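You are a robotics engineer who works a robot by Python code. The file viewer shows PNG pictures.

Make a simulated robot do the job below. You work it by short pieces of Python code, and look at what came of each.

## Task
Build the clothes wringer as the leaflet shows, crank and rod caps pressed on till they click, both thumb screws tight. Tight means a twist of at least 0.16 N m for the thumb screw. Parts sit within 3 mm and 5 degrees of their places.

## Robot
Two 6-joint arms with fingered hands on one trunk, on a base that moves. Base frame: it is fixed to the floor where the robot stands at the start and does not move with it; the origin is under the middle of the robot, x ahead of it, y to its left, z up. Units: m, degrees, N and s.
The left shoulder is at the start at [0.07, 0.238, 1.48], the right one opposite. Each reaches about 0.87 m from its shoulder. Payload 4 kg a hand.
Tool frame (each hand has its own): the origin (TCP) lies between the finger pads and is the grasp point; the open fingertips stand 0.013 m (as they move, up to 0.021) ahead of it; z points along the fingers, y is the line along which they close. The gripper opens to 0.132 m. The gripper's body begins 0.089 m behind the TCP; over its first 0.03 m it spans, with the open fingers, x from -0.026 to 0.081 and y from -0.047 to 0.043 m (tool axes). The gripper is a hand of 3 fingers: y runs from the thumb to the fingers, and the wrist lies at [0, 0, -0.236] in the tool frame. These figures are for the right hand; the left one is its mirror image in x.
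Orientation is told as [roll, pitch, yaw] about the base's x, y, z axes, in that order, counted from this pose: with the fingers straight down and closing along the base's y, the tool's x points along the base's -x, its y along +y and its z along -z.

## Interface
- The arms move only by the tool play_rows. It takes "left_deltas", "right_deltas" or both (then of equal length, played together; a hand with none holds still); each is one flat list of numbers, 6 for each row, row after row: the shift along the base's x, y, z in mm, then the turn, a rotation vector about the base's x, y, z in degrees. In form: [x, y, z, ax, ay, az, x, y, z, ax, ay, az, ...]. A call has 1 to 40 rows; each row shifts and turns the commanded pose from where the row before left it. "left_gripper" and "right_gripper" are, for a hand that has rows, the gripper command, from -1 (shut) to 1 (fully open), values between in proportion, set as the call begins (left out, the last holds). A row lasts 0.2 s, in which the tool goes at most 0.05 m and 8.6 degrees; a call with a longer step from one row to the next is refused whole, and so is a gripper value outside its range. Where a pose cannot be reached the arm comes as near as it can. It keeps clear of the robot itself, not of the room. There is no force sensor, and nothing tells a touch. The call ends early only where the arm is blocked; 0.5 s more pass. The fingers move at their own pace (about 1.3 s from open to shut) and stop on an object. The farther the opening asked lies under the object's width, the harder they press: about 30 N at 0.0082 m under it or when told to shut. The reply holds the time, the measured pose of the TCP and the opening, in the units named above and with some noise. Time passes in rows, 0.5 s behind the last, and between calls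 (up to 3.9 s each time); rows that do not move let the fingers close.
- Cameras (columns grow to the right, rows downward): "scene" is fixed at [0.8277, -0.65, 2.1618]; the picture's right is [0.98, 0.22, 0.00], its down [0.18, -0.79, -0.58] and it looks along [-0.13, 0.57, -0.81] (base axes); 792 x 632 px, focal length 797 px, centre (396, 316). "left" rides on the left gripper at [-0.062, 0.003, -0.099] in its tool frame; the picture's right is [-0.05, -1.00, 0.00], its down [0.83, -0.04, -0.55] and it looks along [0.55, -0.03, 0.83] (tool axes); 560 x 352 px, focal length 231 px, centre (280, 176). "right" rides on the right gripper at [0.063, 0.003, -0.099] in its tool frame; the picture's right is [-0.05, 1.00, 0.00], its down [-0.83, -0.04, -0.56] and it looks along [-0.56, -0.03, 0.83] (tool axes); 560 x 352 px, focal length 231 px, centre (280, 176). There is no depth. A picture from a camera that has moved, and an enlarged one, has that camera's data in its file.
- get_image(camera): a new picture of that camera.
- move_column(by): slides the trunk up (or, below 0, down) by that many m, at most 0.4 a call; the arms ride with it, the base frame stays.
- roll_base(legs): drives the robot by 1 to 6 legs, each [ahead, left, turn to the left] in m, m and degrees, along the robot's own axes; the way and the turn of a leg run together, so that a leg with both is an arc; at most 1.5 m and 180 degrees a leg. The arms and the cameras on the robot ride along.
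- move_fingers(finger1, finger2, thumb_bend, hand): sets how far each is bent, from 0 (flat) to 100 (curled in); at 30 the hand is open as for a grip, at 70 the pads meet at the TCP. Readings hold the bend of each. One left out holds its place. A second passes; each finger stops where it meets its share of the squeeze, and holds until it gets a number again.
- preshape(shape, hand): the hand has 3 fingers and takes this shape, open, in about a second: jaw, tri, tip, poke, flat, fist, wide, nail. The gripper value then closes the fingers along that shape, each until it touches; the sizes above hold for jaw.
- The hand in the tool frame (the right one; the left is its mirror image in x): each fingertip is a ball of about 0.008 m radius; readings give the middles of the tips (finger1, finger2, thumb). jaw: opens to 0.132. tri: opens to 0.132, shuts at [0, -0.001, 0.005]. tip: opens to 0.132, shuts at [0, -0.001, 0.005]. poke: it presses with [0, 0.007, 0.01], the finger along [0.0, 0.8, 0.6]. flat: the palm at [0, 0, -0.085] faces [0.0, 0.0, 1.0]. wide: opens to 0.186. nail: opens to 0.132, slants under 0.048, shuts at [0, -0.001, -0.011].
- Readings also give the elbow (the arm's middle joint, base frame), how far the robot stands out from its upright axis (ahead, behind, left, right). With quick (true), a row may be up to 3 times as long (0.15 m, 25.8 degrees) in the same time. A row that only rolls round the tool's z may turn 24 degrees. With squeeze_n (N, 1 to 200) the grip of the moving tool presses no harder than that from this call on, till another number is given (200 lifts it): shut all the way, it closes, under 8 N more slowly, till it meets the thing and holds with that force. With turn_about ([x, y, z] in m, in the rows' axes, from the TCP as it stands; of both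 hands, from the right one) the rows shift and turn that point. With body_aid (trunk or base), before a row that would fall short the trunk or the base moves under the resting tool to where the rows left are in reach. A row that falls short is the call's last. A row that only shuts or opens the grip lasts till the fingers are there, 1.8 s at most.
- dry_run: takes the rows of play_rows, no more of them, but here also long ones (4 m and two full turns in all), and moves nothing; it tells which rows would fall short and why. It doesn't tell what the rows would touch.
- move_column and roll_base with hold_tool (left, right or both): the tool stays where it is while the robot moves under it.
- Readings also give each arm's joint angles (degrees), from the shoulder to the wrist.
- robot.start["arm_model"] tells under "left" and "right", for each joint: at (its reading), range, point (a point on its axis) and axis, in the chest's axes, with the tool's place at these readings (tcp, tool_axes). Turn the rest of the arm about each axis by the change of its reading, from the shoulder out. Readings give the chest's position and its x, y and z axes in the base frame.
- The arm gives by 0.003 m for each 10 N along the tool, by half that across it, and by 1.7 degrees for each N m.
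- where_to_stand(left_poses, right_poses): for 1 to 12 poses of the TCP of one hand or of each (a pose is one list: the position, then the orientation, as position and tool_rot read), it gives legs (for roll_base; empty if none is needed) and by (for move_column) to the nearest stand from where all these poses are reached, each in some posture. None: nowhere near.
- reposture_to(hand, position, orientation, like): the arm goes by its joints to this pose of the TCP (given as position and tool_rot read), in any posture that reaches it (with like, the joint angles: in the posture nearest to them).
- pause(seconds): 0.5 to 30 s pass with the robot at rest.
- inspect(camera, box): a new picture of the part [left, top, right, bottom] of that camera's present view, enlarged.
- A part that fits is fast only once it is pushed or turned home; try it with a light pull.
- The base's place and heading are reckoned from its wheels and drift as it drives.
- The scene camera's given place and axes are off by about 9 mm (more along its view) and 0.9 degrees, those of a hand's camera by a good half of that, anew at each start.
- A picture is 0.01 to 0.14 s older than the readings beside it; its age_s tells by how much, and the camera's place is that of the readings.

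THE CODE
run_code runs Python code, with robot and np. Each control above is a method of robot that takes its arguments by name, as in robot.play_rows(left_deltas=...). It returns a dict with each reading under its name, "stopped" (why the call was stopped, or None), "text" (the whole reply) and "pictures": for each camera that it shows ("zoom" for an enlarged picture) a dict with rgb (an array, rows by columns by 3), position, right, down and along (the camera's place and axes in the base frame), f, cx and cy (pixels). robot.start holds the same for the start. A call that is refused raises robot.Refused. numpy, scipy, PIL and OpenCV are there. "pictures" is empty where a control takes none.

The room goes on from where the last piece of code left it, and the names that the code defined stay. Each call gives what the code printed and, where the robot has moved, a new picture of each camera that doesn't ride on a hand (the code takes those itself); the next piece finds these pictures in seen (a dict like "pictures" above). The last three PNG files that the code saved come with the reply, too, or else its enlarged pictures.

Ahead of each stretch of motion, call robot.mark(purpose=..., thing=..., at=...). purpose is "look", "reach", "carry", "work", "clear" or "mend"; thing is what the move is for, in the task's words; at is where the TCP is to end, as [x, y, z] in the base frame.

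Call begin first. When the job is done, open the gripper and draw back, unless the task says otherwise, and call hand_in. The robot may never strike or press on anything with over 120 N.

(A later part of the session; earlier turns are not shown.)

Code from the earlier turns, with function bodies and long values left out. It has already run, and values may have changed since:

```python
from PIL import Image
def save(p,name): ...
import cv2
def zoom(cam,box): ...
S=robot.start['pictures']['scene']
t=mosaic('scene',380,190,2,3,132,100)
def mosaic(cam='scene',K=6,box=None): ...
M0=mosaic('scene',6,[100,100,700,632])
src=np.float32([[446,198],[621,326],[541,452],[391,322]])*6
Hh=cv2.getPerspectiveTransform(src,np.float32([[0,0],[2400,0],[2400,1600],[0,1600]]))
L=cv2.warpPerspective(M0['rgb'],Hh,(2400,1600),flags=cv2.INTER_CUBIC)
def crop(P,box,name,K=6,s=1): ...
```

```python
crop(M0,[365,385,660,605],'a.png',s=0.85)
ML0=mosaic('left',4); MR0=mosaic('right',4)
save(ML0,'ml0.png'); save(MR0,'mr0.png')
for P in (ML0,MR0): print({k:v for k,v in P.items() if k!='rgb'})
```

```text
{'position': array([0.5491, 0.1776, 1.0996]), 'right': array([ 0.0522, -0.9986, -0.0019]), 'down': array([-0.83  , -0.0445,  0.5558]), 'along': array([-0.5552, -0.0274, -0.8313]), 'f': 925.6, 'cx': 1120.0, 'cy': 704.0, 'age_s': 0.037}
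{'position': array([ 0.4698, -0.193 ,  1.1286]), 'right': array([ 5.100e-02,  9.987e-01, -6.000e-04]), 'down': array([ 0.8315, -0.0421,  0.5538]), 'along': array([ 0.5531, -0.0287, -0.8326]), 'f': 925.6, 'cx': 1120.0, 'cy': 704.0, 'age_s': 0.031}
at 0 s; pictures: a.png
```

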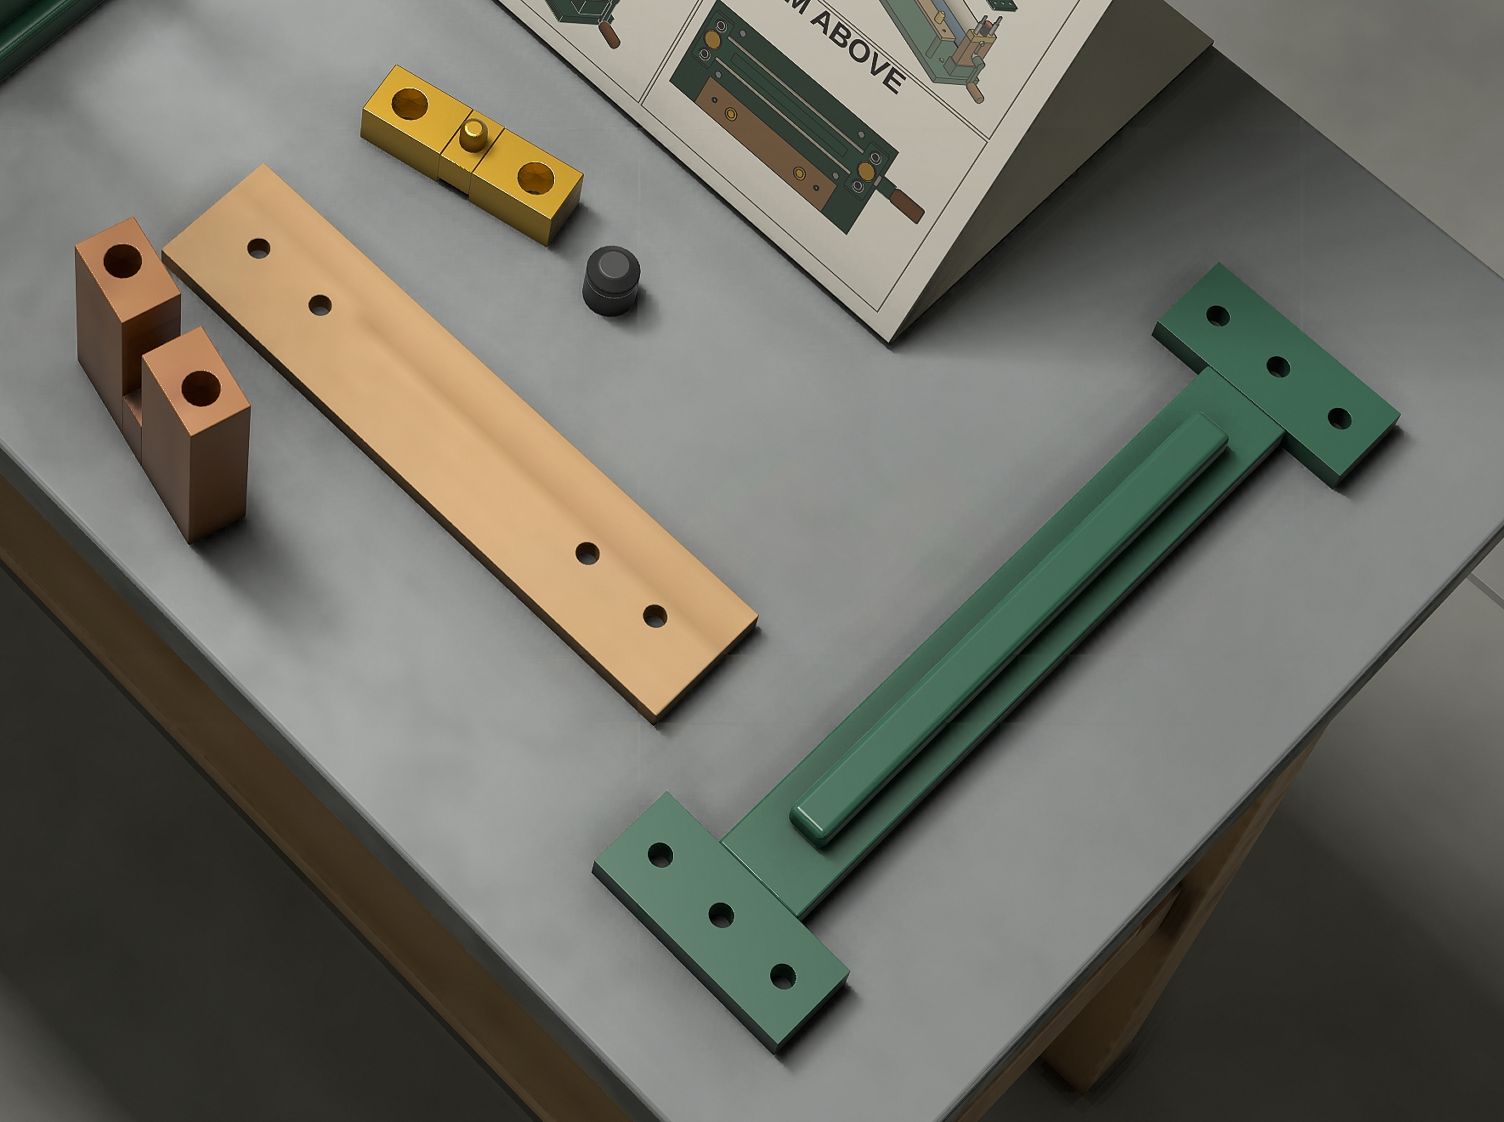

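View /workdir/runs/start0/ml0.png

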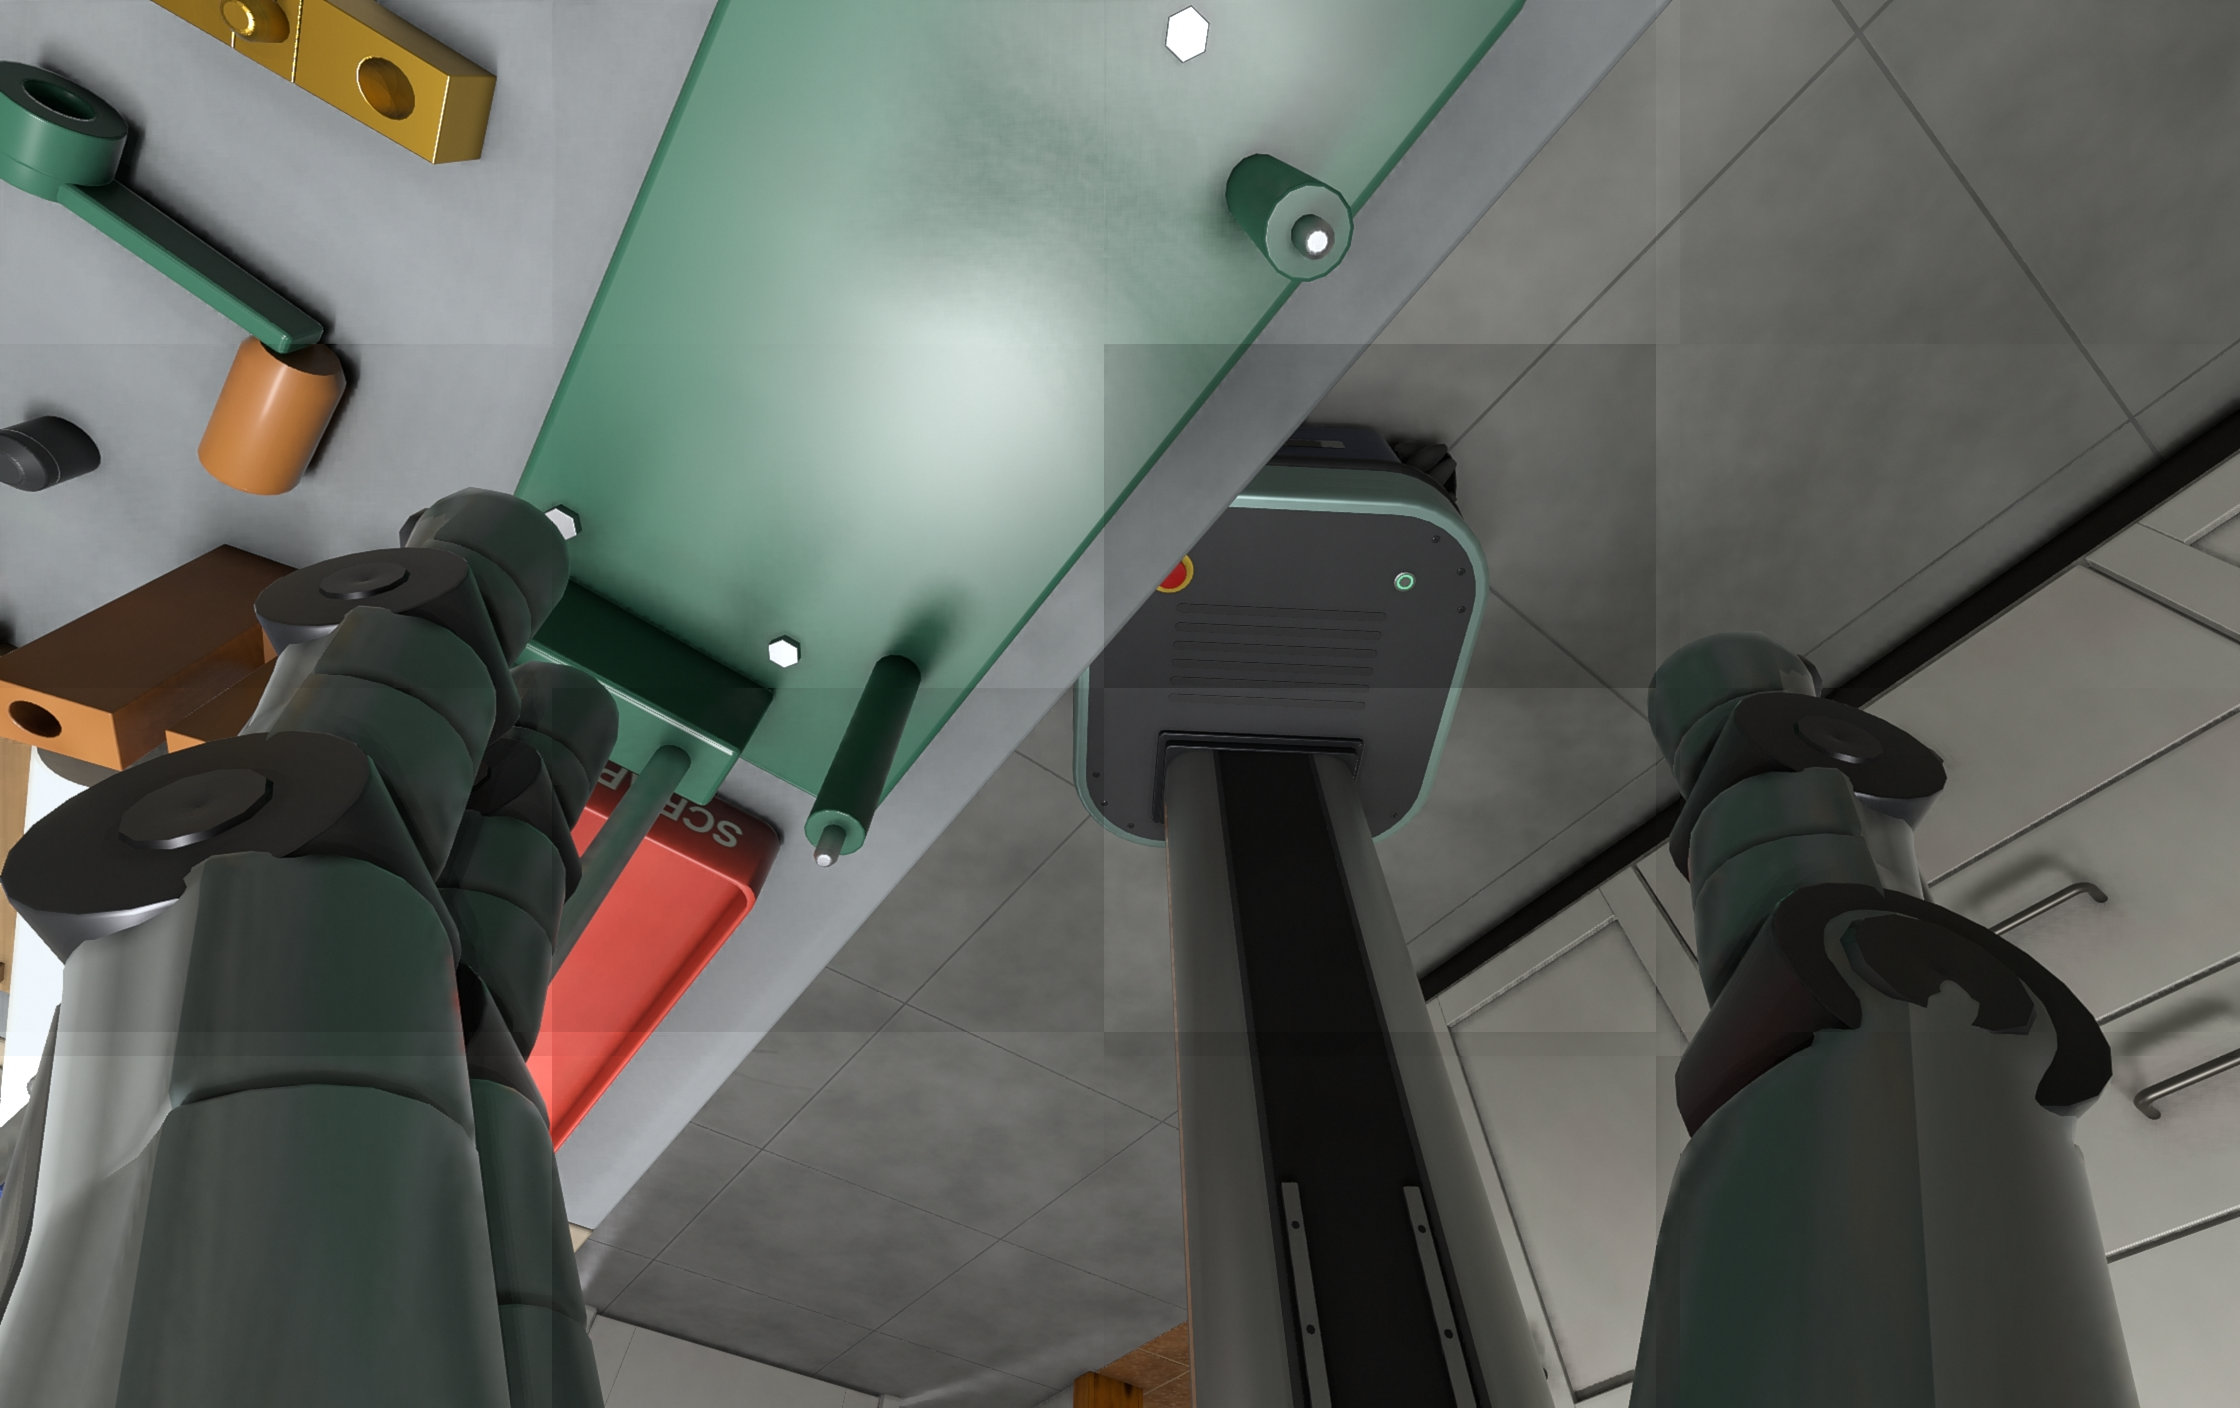

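View /workdir/runs/start0/mr0.png

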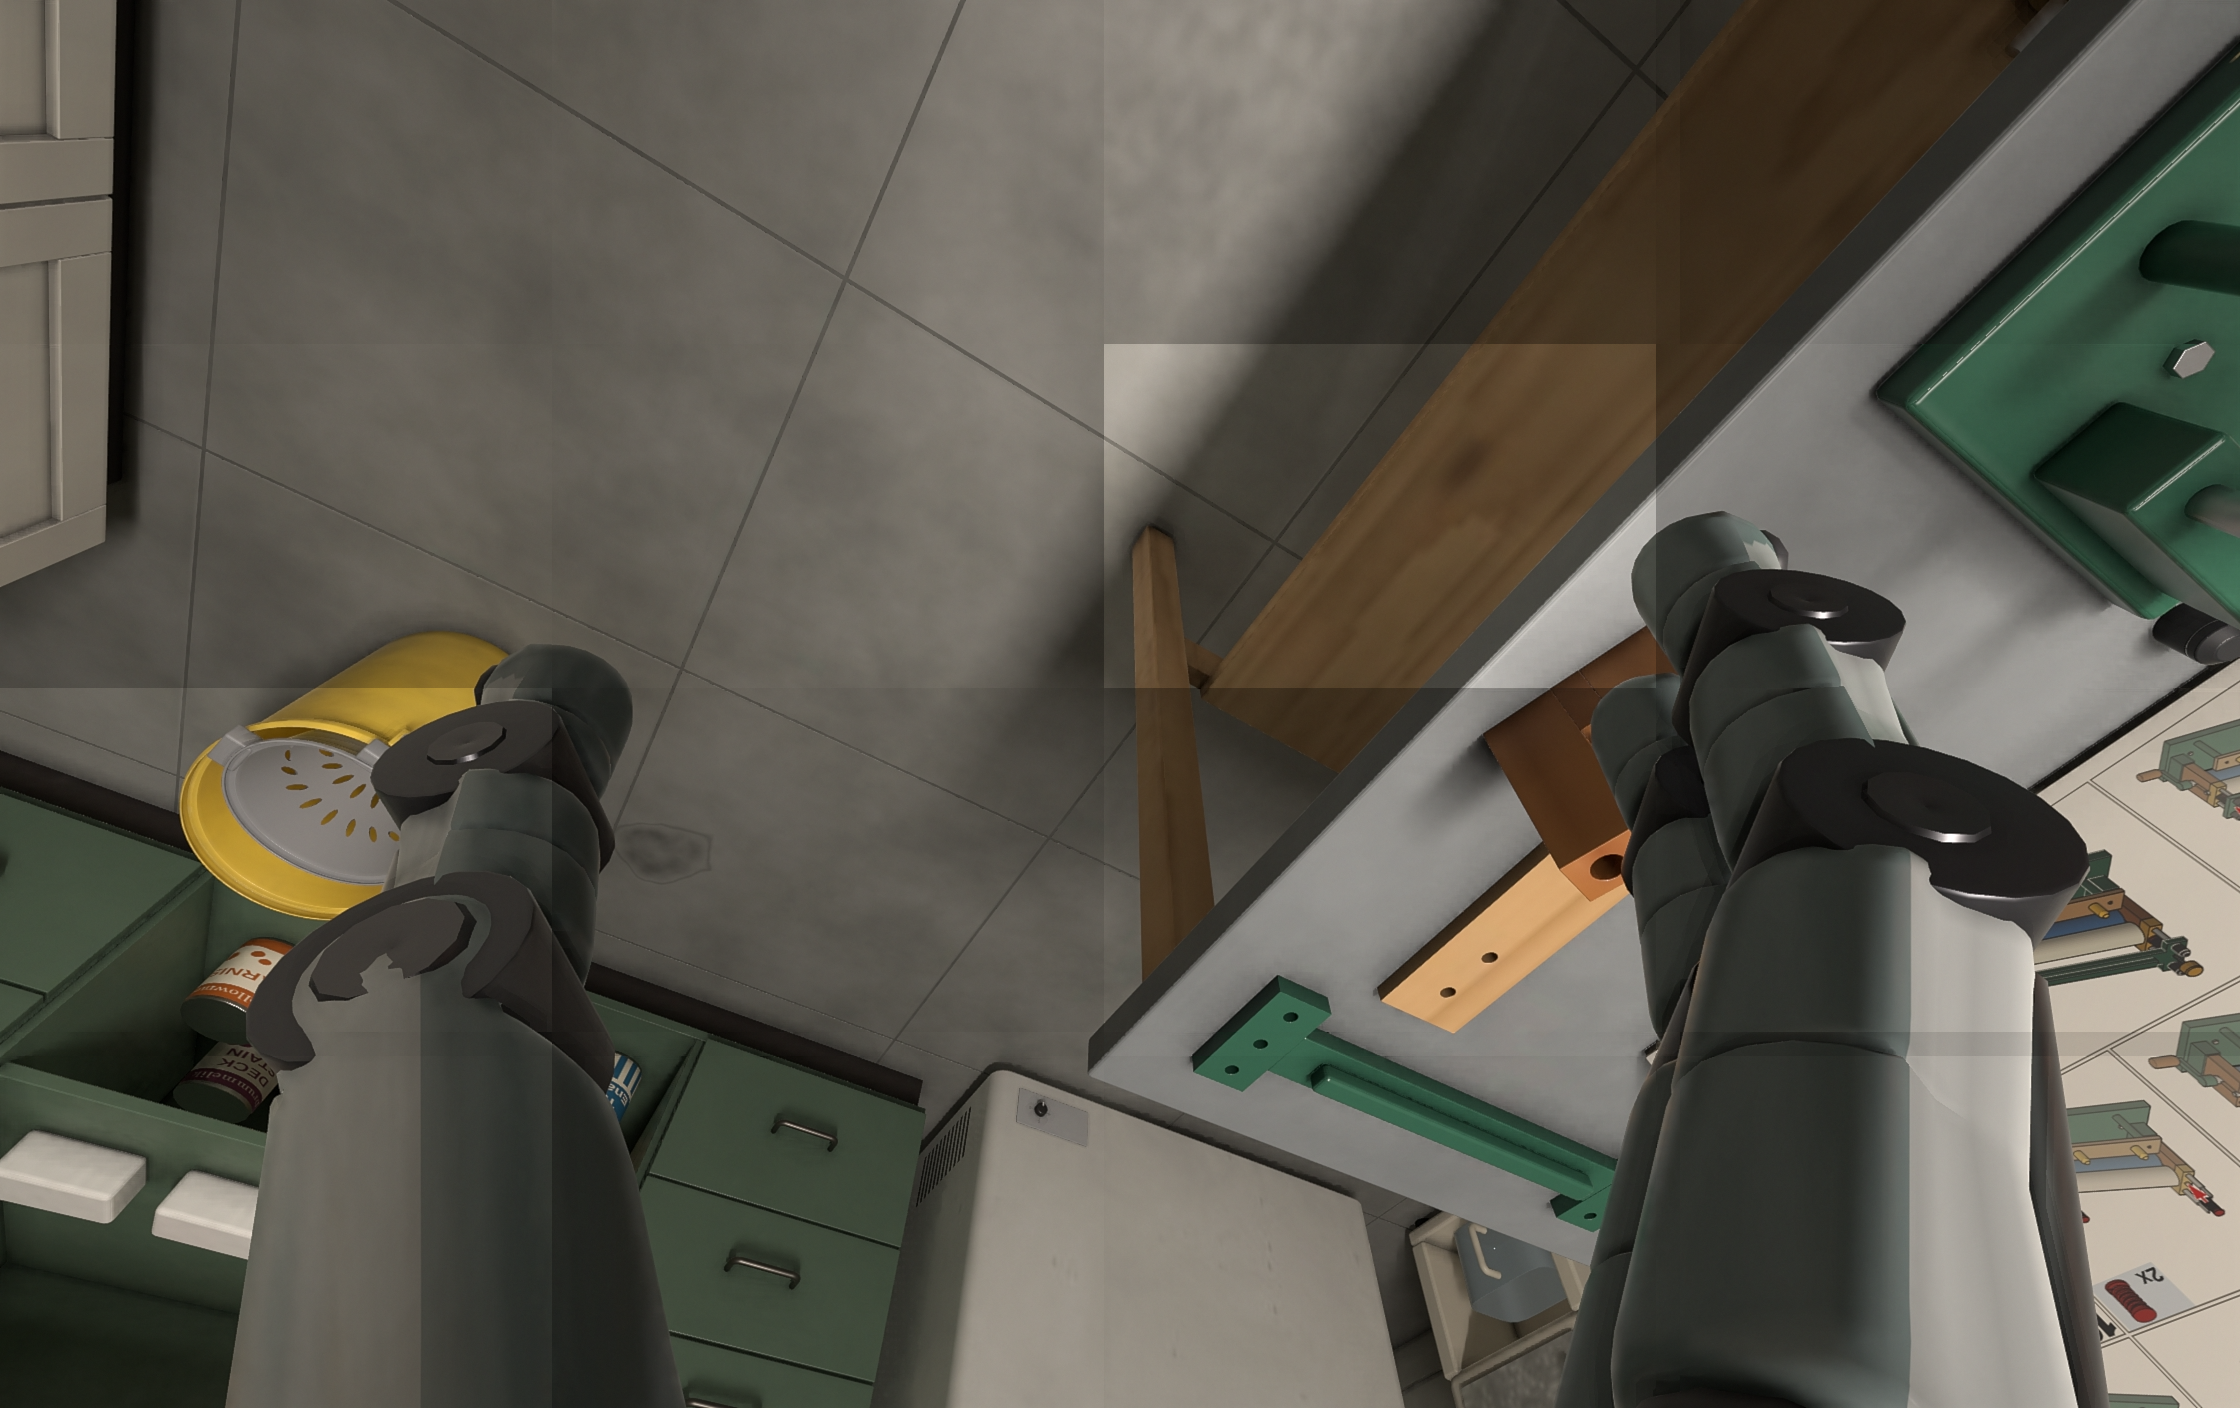

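```python
np.set_printoptions(precision=4,suppress=True,linewidth=160)
def ray(P,u,v):
    d=np.array(P['along'])+np.array(P['right'])*(u+0.5-P['cx'])/P['f']+np.array(P['down'])*(v+0.5-P['cy'])/P['f']
    return np.array(P['position'],float),d/np.linalg.norm(d)
def proj(P,X):
    d=np.asarray(X,float)-P['position']
    z=d@P['along']
    return np.stack([P['cx']-0.5+P['f']*(d@P['right'])/z,P['cy']-0.5+P['f']*(d@P['down'])/z],-1)
def tri(*obs):
    A=np.zeros((3,3));b=np.zeros(3);rs=[]
    for P,u,v in obs:
        o,d=ray(P,u,v);Q=np.eye(3)-np.outer(d,d);A+=Q;b+=Q@o;rs.append((o,Q))
    X=np.linalg.solve(A,b)
    return X,[round(float(np.linalg.norm(Q@(X-o)))*1000,1) for o,Q in rs]
def onz(P,u,v,z):
    o,d=ray(P,u,v);return o+d*(z-o[2])/d[2]
print(tri((M0,2067,2259),(ML0,1187,33),(MR0,2193,359)))
print(tri((ML0,1187,33),(MR0,2193,359)))
print(tri((M0,1640,1850),(ML0,784,653)))
print(tri((M0,1929,2136),(ML0,1317,241)))
print(tri((M0,1541,1765),(ML0,824,859)))
print(tri((M0,2158,1761),(ML0,386,88)))
A=lambda u,v:(M0,2190+u/.85,2310+v/.85)
print(tri(A(655,616),(MR0,1447,992)))
print(tri(A(587,553),(MR0,1489,957)))
print(tri(A(660,854),(MR0,1290,1017)))
print(tri(A(783,976),(MR0,1231,1070)))
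print(tri(A(201,388),(MR0,1607,868)))
```

```text
(array([0.5559, 0.1499, 0.8046]), [21.7, 12.6, 11.3])
(array([0.5621, 0.1612, 0.8073]), [1.3, 1.3])
(array([0.3215, 0.3213, 0.7186]), [6.8, 6.8])
(array([0.5127, 0.1296, 0.8647]), [9.1, 9.1])
(array([0.3241, 0.2616, 0.856 ]), [10.5, 10.5])
(array([0.535 , 0.3302, 0.8396]), [16.9, 16.9])
(array([ 0.8754, -0.0549,  0.8006]), [15.1, 15.1])
(array([ 0.8476, -0.038 ,  0.8023]), [14.8, 14.8])
(array([ 0.8923, -0.1373,  0.7987]), [16.2, 16.2])
(array([ 0.9397, -0.1685,  0.7971]), [16.5, 16.5])
(array([ 0.7064, -0.0469,  0.8864]), [13.1, 13.1])
at 0 s; pictures: none, as the robot has not moved
```

```python
from scipy.spatial.transform import Rotation as Rot
from scipy.optimize import least_squares
from PIL import ImageDraw
R0=np.diag([-1.,1,-1])
def Rtool(rpy): return Rot.from_euler('xyz',rpy,degrees=True).as_matrix()@R0
def rpy_of(R): return Rot.from_matrix(R@R0.T).as_euler('xyz',degrees=True)
def camR(P):
    R=np.stack([P['right'],P['down'],P['along']],1).astype(float)
    U,_,V=np.linalg.svd(R);return U@V
def view(P,cs,name,half=40,s=4,cols=4,pts=None):
    # tiles around centres (pixel coords of P), with tick grid
    tiles=[]
    for c in cs:
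        u0,v0=int(round(c[0]))-half,int(round(c[1]))-half
        M=np.array([[s,0,-(u0-0.5)*s-0.5],[0,s,-(v0-0.5)*s-0.5]],float)
        t=cv2.warpAffine(P['rgb'],M,(2*half*s,2*half*s),flags=cv2.INTER_CUBIC)
        t=Image.fromarray(t);d=ImageDraw.Draw(t)
        x,y=M@[c[0],c[1],1]
        d.line([x-7,y,x+7,y],fill=(255,0,0));d.line([x,y-7,x,y+7],fill=(255,0,0))
        d.text((2,2),'%.1f,%.1f'%(c[0],c[1]),fill=(255,0,255))
        tiles.append(np.array(t))
    while len(tiles)%cols: tiles.append(tiles[0]*0)
    Image.fromarray(np.vstack([np.hstack(tiles[i:i+cols]) for i in range(0,len(tiles),cols)])).save(name)
B=lambda u,v:(1320+u,1140+v)
A=lambda u,v:(2190+(u+.5)/.85-.5,2310+(v+.5)/.85-.5)
sc={'boltFR':B(747,1119),'boltFL':B(320,710),'pinR':B(609,996),'pinL':B(221,625),'postR':B(611,1015),'postL':B(226,645),
'rodRF':B(821,783),'rodRB':B(963,680),'shRF':B(825,835),'shRB':B(965,733),'ftRF':B(841,1105),'ftRB':B(970,1007),'ftLF':B(272,568),
'br1_h1':B(838,621),'br1_h2':B(945,531),'br1_a':B(838,659),'br1_b':B(790,627),'br1_a0':B(838,697),'br1_b0':B(791,665),'br1_c':B(995,525),'br1_d':B(947,493),'br1_pin':B(890,560),'crank_h':B(884,433),
'bd_h4':A(655,616),'bd_h3':A(587,553),'bd_h2':A(320,305),'bd_h1':A(258,248),'bd_a':A(655,713),'bd_b':A(758,617),'bd_c':A(263,163),'bd_d':A(162,251),
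'tb_1':A(660,854),'tb_2':A(721,915),'tb_3':A(783,976),'tb_4':A(1217,315),'tb_5':A(1278,366),'tb_6':A(1339,418),
'bR_h1':A(201,388),'bR_h2':A(122,260),'bR_a':A(191,435),'bR_b':A(250,406),'bR_a0':A(191,543),'bR_c':A(134,217),'bR_d':A(75,246)}
ks=list(sc)
view(M0,[sc[k] for k in ks[:24]],'a.png',half=32,s=4,cols=6)
view(M0,[sc[k] for k in ks[24:]],'b.png',half=32,s=4,cols=6)
```

```text
at 0 s; pictures: a.png, b.png
```

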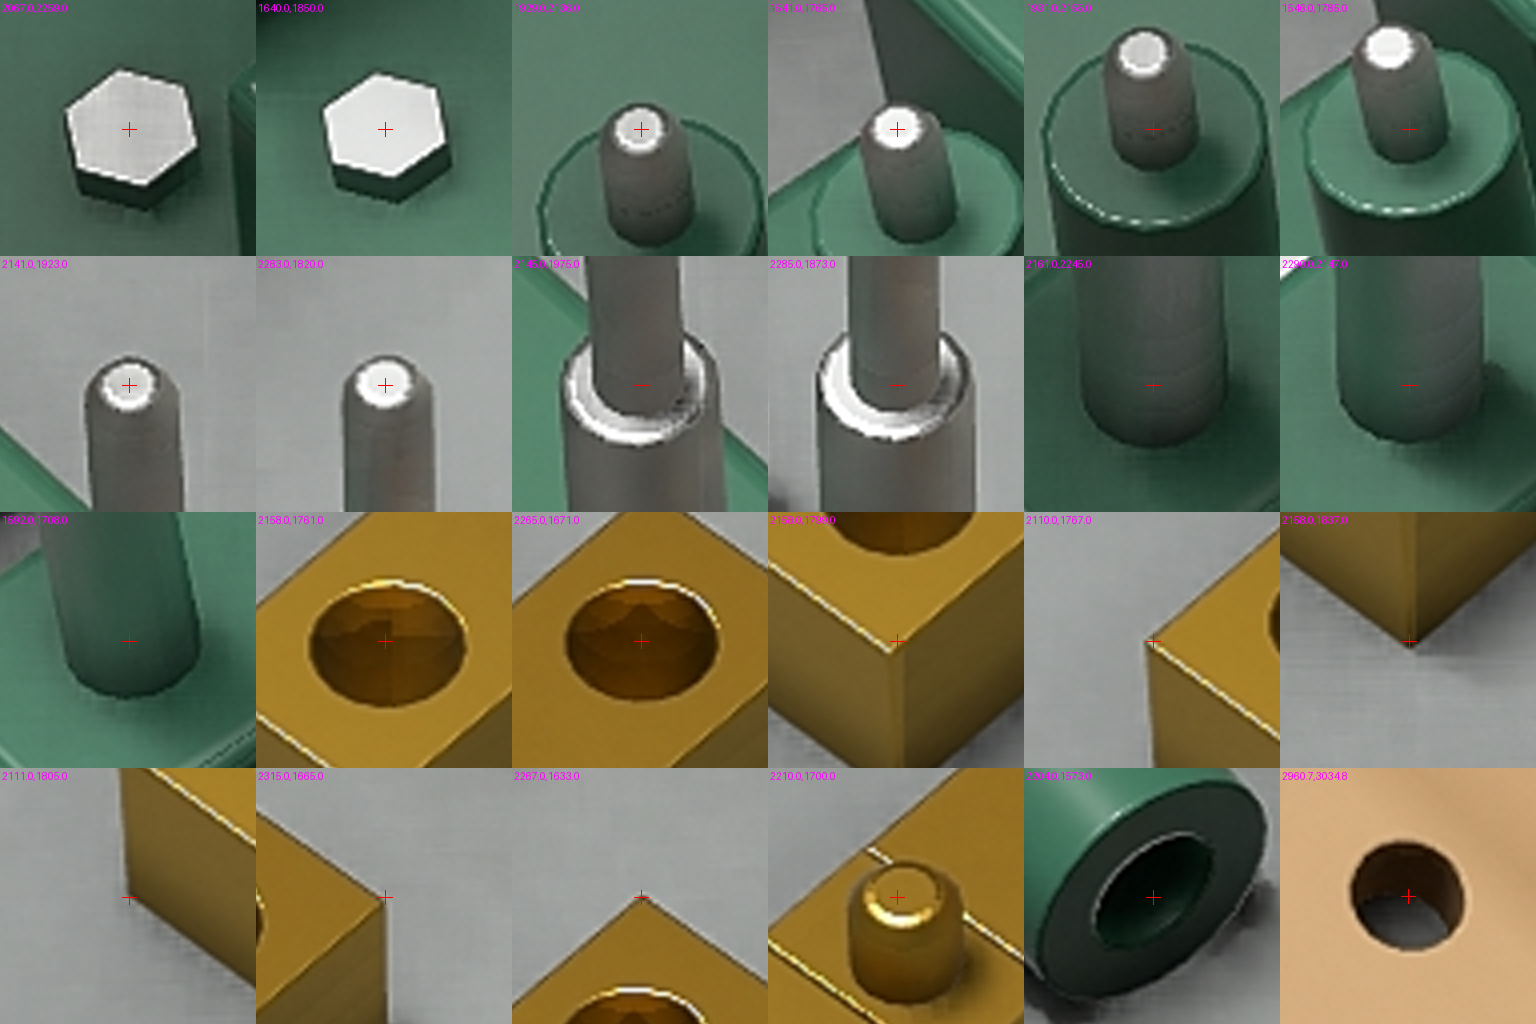

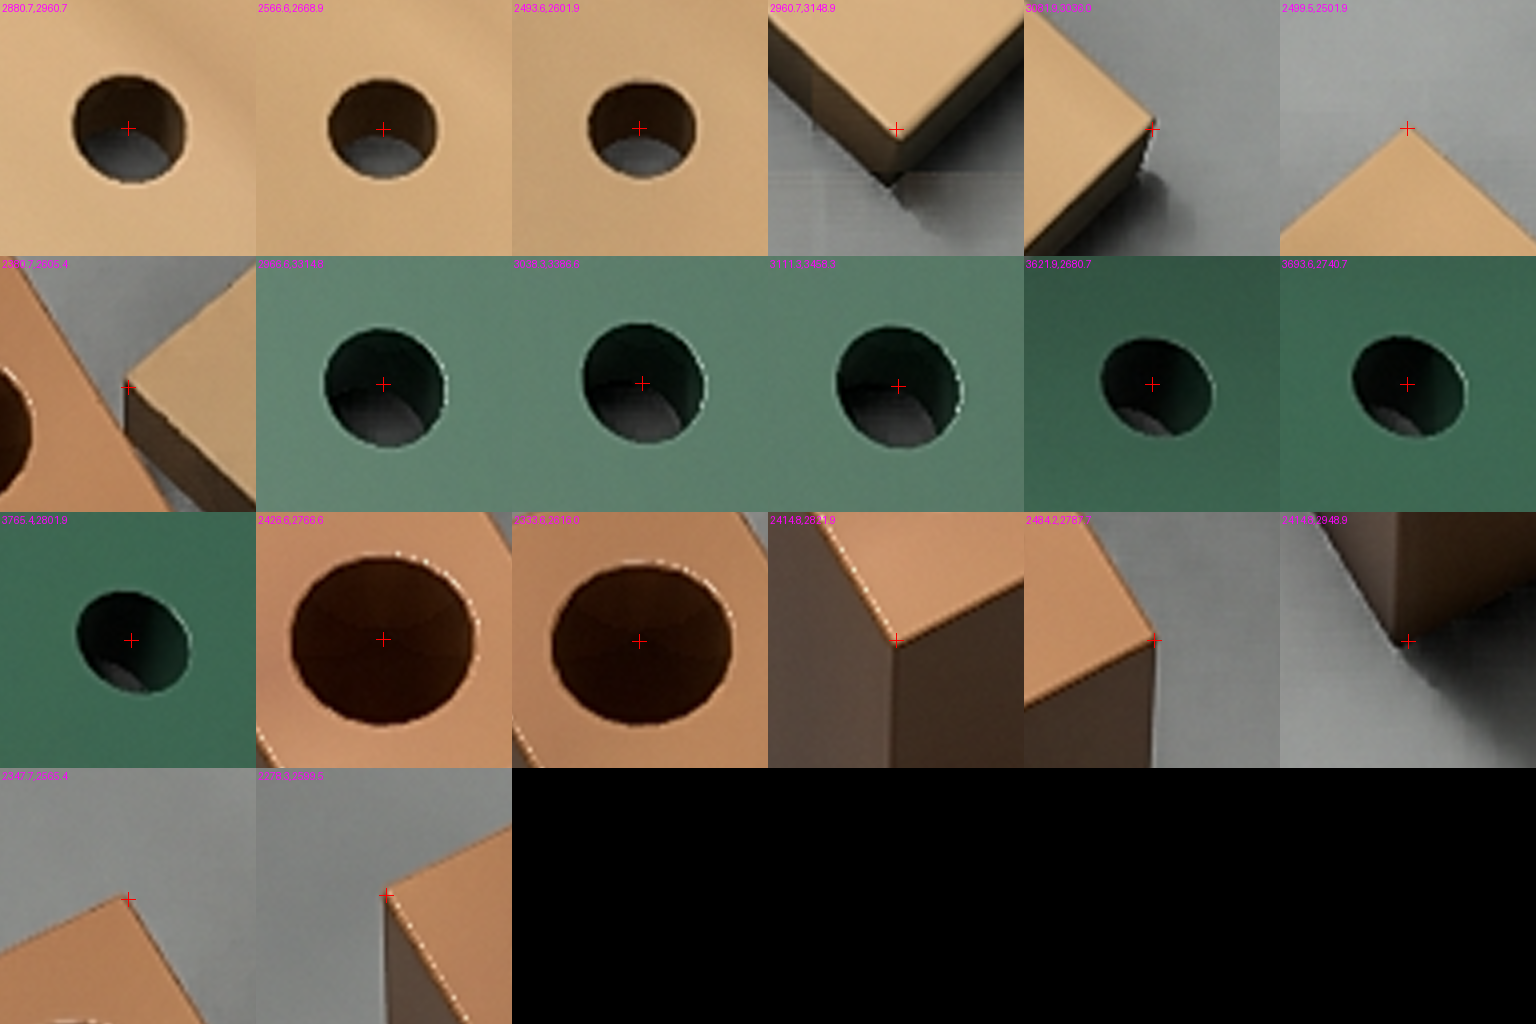

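```python
cor={'boltFR':(.75,-.5),'boltFL':(-.2,-1),'pinR':(-.5,-.3),'pinL':(0,-.5),'postR':(.5,1),'postL':(.5,-1.7),'rodRF':(-.2,0),'rodRB':(-.2,-.2),'ftRF':(0,.7),'ftLF':(1,0),
'br1_h1':(.7,.5),'br1_h2':(.5,-.2),'br1_a':(-1,2.5),'br1_b':(-1.5,-.2),'br1_a0':(.5,1.7),'br1_b0':(.2,-1),'br1_c':(.2,1.2),'br1_pin':(1.5,-1.5),'crank_h':(0,-1.5),
'bd_a':(.5,3),'bd_b':(.5,-2),'bd_d':(-.5,-3),'tb_1':(.5,1),'tb_2':(.5,0),'tb_3':(.3,0),'tb_4':(1.5,.8),'tb_5':(.5,.6),'tb_6':(.5,.5),'bR_h2':(.8,.7),'bR_a':(-.3,1),'bR_b':(.2,-1),'bR_a0':(-2.5,1.5),'bR_c':(-.5,-1.3),'bR_d':(0,-1.5),'bd_h1':(.7,0)}
sc2={k:np.array(v,float)+cor.get(k,(0,0)) for k,v in sc.items()}
PAR={}  # name -> [value array, prior mean, prior sigma]
def par(n,v,s): 
    v=np.atleast_1d(np.array(v,float));PAR[n]=[v.copy(),v.copy(),np.ones_like(v)*s]
for c in('left','right'): par('cam_'+c,np.zeros(6),np.array([.003]*3+[.0055]*3))
par('cam_scene',np.zeros(6),np.array([.006,.006,.012]+[.011]*3))
par('zt',.79,1); par('W',[.46,.26,-.61],1)
for n,v in dict(Lh=.145,s=.027,ztip=.2,zsh=.17,zped=.04,pa=.1,pb=-.07,zpost=.09,zpin=.1,ba=.11,bb=-.04,zbolt=.02,tbt=.01,pega=.07,bl=.12,bw=.025,bt=.006,brl=.04,brw=.012,brh=.016,brp=.025,bel=.04,bew=.012,beh=.08).items(): par(n,v,1)
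par('tb',[1.,-.03,.96],1);par('bd',[.8,0,-.55],1);par('br1',[.56,.35,.96],1);par('bR',[.69,-.02,-.9],1);par('crank_h',[.55,.42,.8],1)
def L(p,f,a,b,z):
    x,y,t=p[f];c,s=np.cos(t),np.sin(t);return np.array([x+c*a-s*b,y+s*a+c*b,p['zt']+z])
PT={}
def dp(n,expr): PT[n]=eval("lambda p:"+expr)
import re
def dl(n,f,a,b,z):
    g=lambda e:re.sub(r'([A-Za-z_][A-Za-z_0-9]*)',r"p['\1']",str(e))
    dp(n,"L(p,'%s',%s,%s,%s)"%(f,g(a),g(b),g(z)))
for S_,sg in(('R',''),('L','-')):
    for F,sb in(('F','-'),('B','')):
        dl('rod'+S_+F,'W',sg+'Lh',sb+'s','ztip');dl('sh'+S_+F,'W',sg+'Lh',sb+'s','zsh');dl('ft'+S_+F,'W',sg+'Lh',sb+'s','zped')
    dl('boltF'+S_,'W',sg+'ba','bb','zbolt');dl('boltB'+S_,'W',sg+'ba','-bb','zbolt');dl('pin'+S_,'W',sg+'pa','pb','zpin');dl('post'+S_,'W',sg+'pa','pb','zpost')
for i,(a,b) in enumerate([('-Lh','s'),('-Lh',0),('-Lh','-s'),('Lh','s'),('Lh',0),('Lh','-s')]): dl('tb_%d'%(i+1),'tb',a,b,'tbt')
for n,a,b in[('h1','-pa',0),('h2','-pega',0),('h3','pega',0),('h4','pa',0),('a','bl','-bw'),('b','bl','bw'),('c','-bl','bw'),('d','-bl','-bw')]: dl('bd_'+n,'bd',a,b,'bt')
def brass(f):
    for n,a,b,z in[('h1','-s',0,'brh'),('h2','s',0,'brh'),('a','-brl','-brw','brh'),('b','-brl','brw','brh'),('c','brl','-brw','brh'),('d','brl','brw','brh'),('a0','-brl','-brw',0),('b0','-brl','brw',0),('pin',0,0,'brp')]: dl(f+'_'+n,f,a,b,z)
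brass('br1')
def bear(f):
    for n,a,b,z in[('h1','s',0,'beh'),('h2','-s',0,'beh'),('a','bel','-bew','beh'),('b','bel','bew','beh'),('a0','bel','-bew',0),('b0','bel','bew',0),('c','-bel','bew','beh'),('d','-bel','-bew','beh')]: dl(f+'_'+n,f,a,b,z)
bear('bR');dp('crank_h',"p['crank_h']")
IMG={};OBS=[]
def addimg(n,P,cam,stand=None,noise=True):
    IMG[n]=dict(P=P,cam=cam,stand=stand,R=camR(P),o=np.array(P['position'],float),noise=noise and cam!='scene')
    if IMG[n]['noise']: par('n_'+n,np.zeros(6),np.array([.0003]*3+[.001]*3))
def standT(v,X):  # odometry coords -> world
    c,s=np.cos(v[2]),np.sin(v[2]);R=np.array([[c,-s,0],[s,c,0],[0,0,1]]);C=np.array([.46,.26,0]);return R,R@(X-C)+C+[v[0],v[1],0]
def campose(p,n):
    I=IMG[n];e=p['cam_'+I['cam']]
    if I['noise']: e=e+p['n_'+n]
    o=I['o']+I['R']@e[:3];R=I['R']@cv2.Rodrigues(e[3:])[0]
    if I['stand']: Rs,o=standT(p[I['stand']],o);R=Rs@R
    return o,R
def cur(): return {k:(v[0] if len(v[0])>1 else v[0][0]) for k,v in PAR.items()}
def C(n):
    o,R=campose(cur(),n);P=dict(IMG[n]['P']);P.update(position=o,right=R[:,0],down=R[:,1],along=R[:,2]);return P
def obs(n,d,sig=1.0):
    global OBS
    OBS=[o for o in OBS if not(o[0]==n and o[1] in d)]
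    for k,v in d.items(): OBS.append((n,k,np.array(v,float),sig))
EXTRA=[]
def solve(free=None,show=True,thr=2.5):
    names=[k for k in PAR if free is None or k in free];sz=[len(PAR[k][0]) for k in names];ix=np.cumsum([0]+sz)
    x0=np.concatenate([PAR[k][0] for k in names]);pm=np.concatenate([PAR[k][1] for k in names]);ps=np.concatenate([PAR[k][2] for k in names])
    p=cur()
    def f(x):
        for k,a,b in zip(names,ix[:-1],ix[1:]): p[k]=x[a:b] if b-a>1 else x[a]
        cp={n:campose(p,n) for n in set(o[0] for o in OBS)};pc={};r=[]
        for n,k,uv,sg in OBS:
            if k not in pc: pc[k]=PT[k](p)
            o,R=cp[n];d=(pc[k]-o)@R;P=IMG[n]['P']
            r+=[(P['cx']-.5+P['f']*d[0]/d[2]-uv[0])/sg,(P['cy']-.5+P['f']*d[1]/d[2]-uv[1])/sg]
        ex=[np.atleast_1d(e(p)) for e in EXTRA]
        return np.concatenate([r,(x-pm)/ps]+ex)
    s=least_squares(f,x0,x_scale=np.minimum(ps,.01),loss='soft_l1',f_scale=3,max_nfev=60)
    cov=np.linalg.inv(s.jac.T@s.jac);sd=np.sqrt(np.diag(cov));global SD;SD={}
    for k,a,b in zip(names,ix[:-1],ix[1:]): PAR[k][0]=s.x[a:b].copy();SD[k]=sd[a:b]
    r=f(s.x)[:2*len(OBS)].reshape(-1,2)
    if show:
        print('rms',np.sqrt((r**2).mean()).round(2),'n',len(OBS))
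        for o,e in zip(OBS,r):
            if np.abs(e).max()>thr: print('  ',o[0],o[1],(e*o[3]).round(1))
def rep(*ks):
    for k in ks or [k for k in PAR if not k.startswith('n_')]: print(k,(PAR[k][0]*1000).round(1),'+-',(SD.get(k,np.zeros(1))*1000).round(1))
addimg('M0',M0,'scene');addimg('L0',ML0,'left');addimg('R0',MR0,'right')
obs('M0',sc2)
obs('L0',{'boltFR':(1187,33),'boltFL':(784,653),'pinR':(1317,241),'pinL':(824,859),'postR':(1309,232),'postL':(834,832),'br1_h1':(386,88),'br1_a':(448,75),'br1_b':(435,163),'br1_a0':(496,77),'br1_b0':(479,159),'br1_pin':(238,18),'crank_h':(60,99)},1.5)
obs('R0',{'boltFR':(2193,359),'bd_h4':(1447,992),'bd_h3':(1489,957),'bd_a':(1381,1000),'bd_b':(1453,1033),'tb_1':(1290,1017),'tb_2':(1260,1044),'tb_3':(1231,1070),'tb_6':(1590,1216),'bR_h1':(1607,868),'bR_a':(1560,865),'bR_b':(1592,901),'bR_a0':(1483,735)},1.5)
solve();rep()
```

```text
rms 0.43 n 70
cam_left [-0.  -0.9  2.3 -0.8 -8.8  0.7] +- [2.6 2.3 2.3 2.7 3.6 3.3]
cam_right [-1.8  0.1 -3.1  7.9  0.7 -0.3] +- [2.5 2.3 2.3 3.2 3.1 3.5]
cam_scene [11.3 -3.4 12.4 14.3  6.2  2.6] +- [3.6 3.4 9.7 2.  2.3 3. ]
zt [782.1] +- [3.7]
W [ 487.6  262.2 -606.3] +- [2.5 3.1 3.7]
Lh [150.8] +- [1.2]
s [28.1] +- [0.2]
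ztip [237.9] +- [2.4]
zsh [211.5] +- [2.2]
zped [60.8] +- [1.3]
pa [100.5] +- [0.8]
pb [-78.2] +- [0.7]
zpost [109.2] +- [1.6]
zpin [120.3] +- [1.6]
ba [115.6] +- [0.9]
bb [-40.] +- [0.5]
zbolt [24.1] +- [1.3]
tbt [11.2] +- [1.5]
pega [67.8] +- [0.6]
bl [125.4] +- [1.]
bw [26.8] +- [0.3]
bt [8.9] +- [1.3]
brl [41.8] +- [0.4]
brw [11.8] +- [0.2]
brh [21.7] +- [0.5]
brp [31.6] +- [0.6]
bel [41.9] +- [0.4]
bew [11.8] +- [0.2]
beh [89.3] +- [1.]
tb [1012.4  -13.4  961.1] +- [4.4 2.8 3.7]
bd [ 805.5   21.3 -594.5] +- [3.1 2.5 3.8]
br1 [ 552.   399.2 1059.2] +- [2.7 4.  5.2]
bR [ 701.9   -1.  -847.1] +- [2.6 2.3 4.8]
crank_h [531.4 470.5 796.7] +- [2.9 4.9 4.3]
at 0 s; pictures: none, as the robot has not moved
```

```python
PAR['Lh'][1][:]=.150;PAR['Lh'][2][:]=.0003
solve();rep('cam_left','cam_right','cam_scene','zt','W','s','ztip','zsh','zped','pa','pb','zpost','zpin','bl','bw','bt','beh','brh')
def W2B(a,b,z): return L(cur(),'W',a,b,z)
def B2W(X):
    p=cur();x,y,t=p['W'];c,s=np.cos(t),np.sin(t);d=np.asarray(X)-[x,y,p['zt']];return np.array([c*d[0]+s*d[1],-s*d[0]+c*d[1],d[2]])
def top(P,z,box,res,name,grid=.05):
    a=np.arange(box[0],box[2],res);b=np.arange(box[3],box[1],-res);AA,BB=np.meshgrid(a,b)
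    p=cur();x,y,t=p['W'];c,s=np.cos(t),np.sin(t)
    X=np.stack([x+c*AA-s*BB,y+s*AA+c*BB,AA*0+p['zt']+z],-1);uv=proj(P,X).astype(np.float32)
    im=Image.fromarray(cv2.remap(P['rgb'],uv[...,0],uv[...,1],cv2.INTER_LINEAR));d=ImageDraw.Draw(im)
    if grid:
        for g in np.arange(np.ceil(box[0]/grid),box[2]/grid)*grid:
            d.text(((g-box[0])/res+2,2),'%d'%round(g*1000),fill=(255,255,0))
            for h in np.arange(np.ceil(box[1]/grid),box[3]/grid)*grid:
                u,v=(g-box[0])/res,(box[3]-h)/res;d.line([u-3,v,u+3,v],fill=(255,0,255));d.line([u,v-3,u,v+3],fill=(255,0,255))
        for h in np.arange(np.ceil(box[1]/grid),box[3]/grid)*grid: d.text((2,(box[3]-h)/res),'%d'%round(h*1000),fill=(255,255,0))
    if name: im.save(name)
    return np.array(im)
top(C('M0'),0,[-.7,-.25,.75,.4],.0008,'a.png')
SC=C('M0')
def w(P,uv,z): return (B2W(onz(P,uv[0],uv[1],cur()['zt']+z))*1000).round(1)
print('robot',B2W([0.0032,0.0066,0]),'scene',B2W(SC['position']))
for k in['tb','bd','br1','bR']: v=cur()[k];print(k,B2W([v[0],v[1],0]),np.degrees(v[2]-cur()['W'][2]))
print(B2W(cur()['crank_h']))
```

```text
rms 0.43 n 70
cam_left [ 0.8 -0.7  2.2 -0.7 -8.6  0.8] +- [2.2 2.3 2.3 2.7 3.6 3.3]
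cam_right [-1.   0.3 -3.   7.7  0.8 -0.3] +- [2.2 2.3 2.3 3.2 3.1 3.5]
cam_scene [10.6 -3.3 18.4 14.2  6.2  2.5] +- [3.4 3.4 3.5 2.  2.3 3. ]
zt [783.9] +- [2.5]
W [ 487.8  260.9 -606.2] +- [2.5 2.4 3.7]
s [28.] +- [0.1]
ztip [236.7] +- [1.5]
zsh [210.4] +- [1.5]
zped [60.5] +- [1.2]
pa [100.] +- [0.3]
pb [-77.8] +- [0.3]
zpost [108.6] +- [1.3]
zpin [119.7] +- [1.3]
bl [124.8] +- [0.3]
bw [26.7] +- [0.2]
bt [8.9] +- [1.3]
beh [88.9] +- [0.8]
brh [21.6] +- [0.4]
robot [-0.2534 -0.4851 -0.7839] scene [ 0.7956 -0.538   1.3649]
tb [ 0.5855  0.0721 -0.7839] 89.80304596171334
bd [ 0.3966 -0.0168 -0.7839] 0.6761042296152258
br1 [-0.0249  0.1485 -0.7839] 95.42777083895942
bR [ 0.3245 -0.0938 -0.7839] -13.793874043887705
[-0.0823  0.1951  0.0144]
at 0 s; pictures: a.png
```

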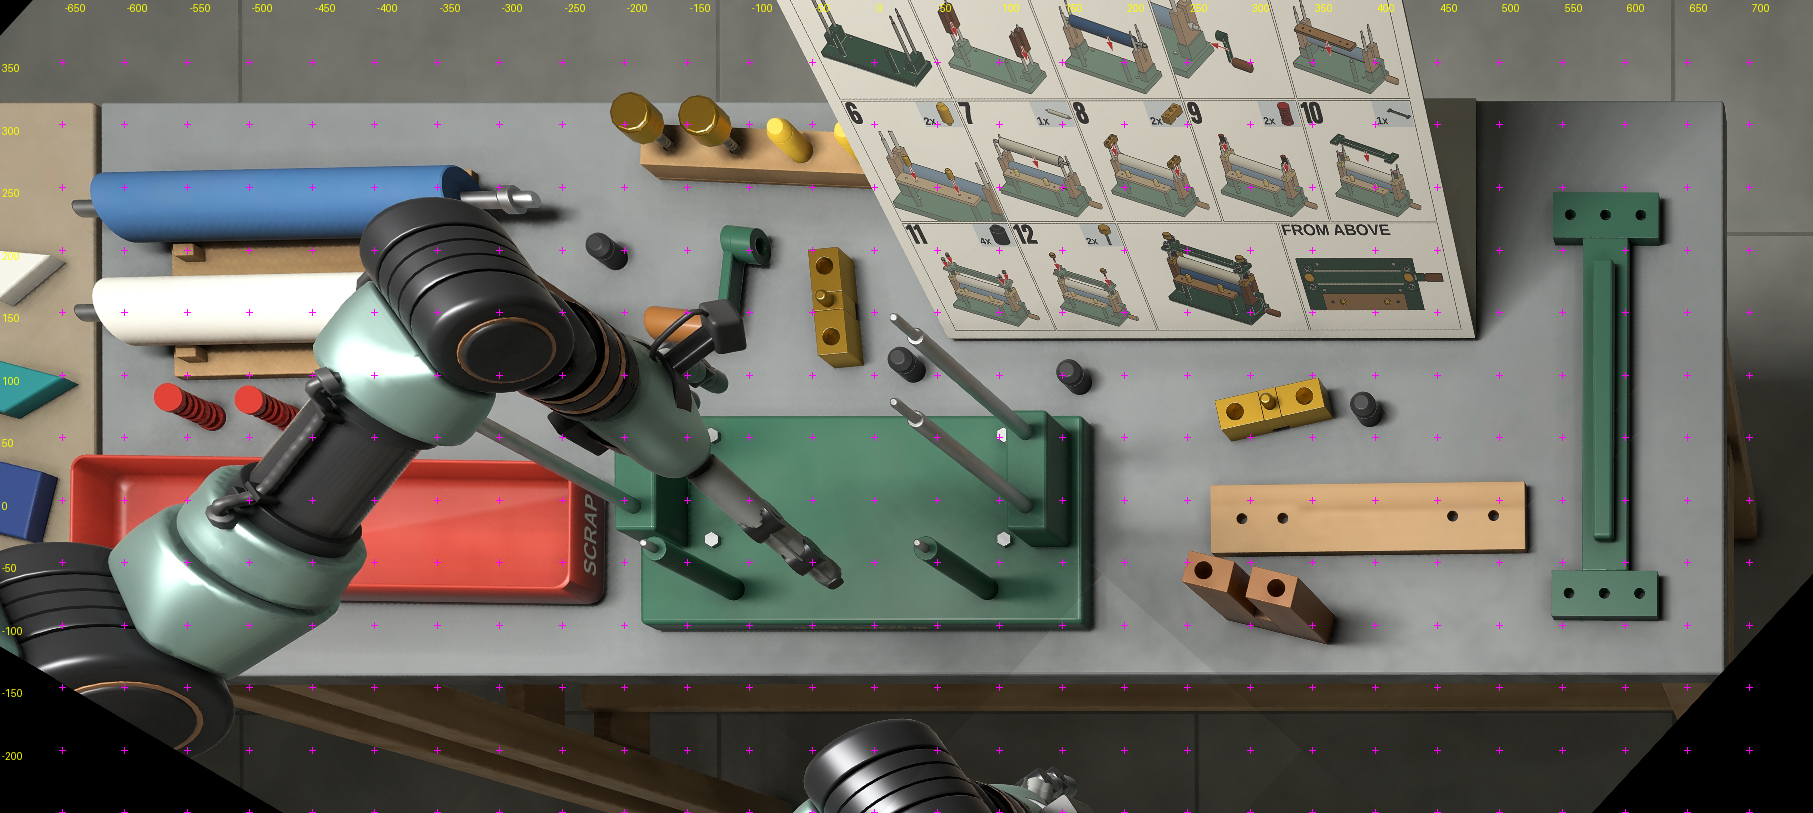

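```python
S0=dict(SC);S0.update(rgb=S['rgb'],f=SC['f']/6,cx=396,cy=316)
LC=C('L0');RC=C('R0')
print('estop',tri((S0,195,476),(LC,1170,572)),'led',tri((S0,160,565),(LC,1404,581)))
for uv in[(230,500),(205,590),(160,612),(40,560),(190,440)]: print(uv,onz(S0,*uv,.28))
for uv in[(1300,465),(1485,580),(1075,700),(1330,425)]: print(uv,onz(LC,*uv,.28))
# leaflet top corners: on plane a = const
def ona(P,uv,i,val):
    o,d=ray(P,*uv);o1=B2W(o);d1=B2W(o+d)-o1;return o1+d1*(val-o1[i])/d1[i]
print('leaflet',w(S0,(391,322),0),w(S0,(541,452),0),ona(S0,(446,198),0,.06),ona(S0,(621,326),0,.48))
print('bearing L',w(LC,(35,718),.089),w(LC,(113,713),.089),w(LC,(122,769),.089),w(LC,(225,545),0),w(LC,(167,732),.089))
for n,uv in dict(cap1=B(663,238),cap2=B(903,732),cap3=B(1143,981),cap4=A(612,264)).items(): print(n,w(SC,uv,.022))
# bench lower frame from right cam
print('leg foot',B2W(onz(RC,1152,527,0)))
AM=robot.start['arm_model']
def fk(h,q,full=False):
    m=AM[h];R=np.eye(3);t=np.zeros(3);pts=[]
    for i in range(7):
        pt=np.array(m['point'][i]);pts.append(R@pt+t)
        if i==2: continue
        Ri=cv2.Rodrigues(np.array(m['axis'][i],float)/np.linalg.norm(m['axis'][i])*np.radians(q[i]-m['at'][i]))[0]
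        t=R@(pt-Ri@pt)+t;R=R@Ri
    out=(R@np.array(m['tcp'])+t,R@np.array(m['tool_axes']).T)
    return out+(pts,) if full else out
for h in('left','right'):
    P_=np.array(AM[h]['point']);print(h,np.linalg.norm(P_[3]-P_[1]),np.linalg.norm(P_[5]-P_[3]),fk(h,[0,0,0,0,0,0,0],True))
crop(dict(rgb=S['rgb']),[0,380,330,632],'a.png',K=1,s=4)
```

```text
estop (array([0.1486, 0.1148, 0.2588]), [1.4, 1.4]) led (array([ 0.1492, -0.12  ,  0.256 ]), [1.3, 1.3])
(230, 500) [0.2659 0.0638 0.28  ]
(205, 590) [ 0.2838 -0.1592  0.28  ]
(160, 612) [ 0.2012 -0.2286  0.28  ]
(40, 560) [-0.1229 -0.1774  0.28  ]
(190, 440) [0.1083 0.1989 0.28  ]
(1300, 465) [0.2693 0.0074 0.28  ]
(1485, 580) [ 0.1642 -0.1897  0.28  ]
(1075, 700) [0.0032 0.2057 0.28  ]
(1330, 425) [ 0.3066 -0.0134  0.28  ]
leaflet [ 67.8 129.5  -0. ] [483.2 132.7  -0. ] [0.06   0.2816 0.2588] [0.48   0.2822 0.2644]
bearing L [-225.3  128.7   89. ] [-208.8  110.3   89. ] [-231.7  105.5   89. ] [-216.9  144.     0. ] [-206.8   96.4   89. ]
cap1 [-205.8  193.    22. ]
cap2 [ 29.9 104.7  22. ]
cap3 [162.8  94.6  22. ]
cap4 [394.7  68.4  22. ]
leg foot [ 0.6165 -0.1032 -0.7839]
left 0.32193971485357314 0.3168559451864522 (array([ 0.0683,  0.2378, -0.8717]), array([[ 0.0001,  1.    ,  0.0024],
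       [ 1.    , -0.0001, -0.0001],
       [-0.0001,  0.0024, -1.    ]]), [array([0.0662, 0.168 , 0.0006]), array([0.0662, 0.2378, 0.0006]), array([ 0.0665,  0.2377, -0.0956]), array([ 0.097 ,  0.2378, -0.3199]), array([ 0.0673,  0.2378, -0.4209]), array([ 0.0678,  0.2378, -0.6354]), array([ 0.0679,  0.2378, -0.6904])])
right 0.32196898918995287 0.3168227738026419 (array([ 0.0686, -0.2375, -0.8717]), array([[ 0.0001,  1.    ,  0.0025],
       [ 1.    , -0.0001,  0.    ],
       [ 0.    ,  0.0025, -1.    ]]), [array([ 0.0662, -0.1678,  0.0006]), array([ 0.0662, -0.2376,  0.0006]), array([ 0.0664, -0.2375, -0.0955]), array([ 0.097 , -0.2376, -0.3199]), array([ 0.0674, -0.2375, -0.4209]), array([ 0.0679, -0.2376, -0.6354]), array([ 0.0681, -0.2376, -0.6904])])
at 0 s; pictures: a.png
```

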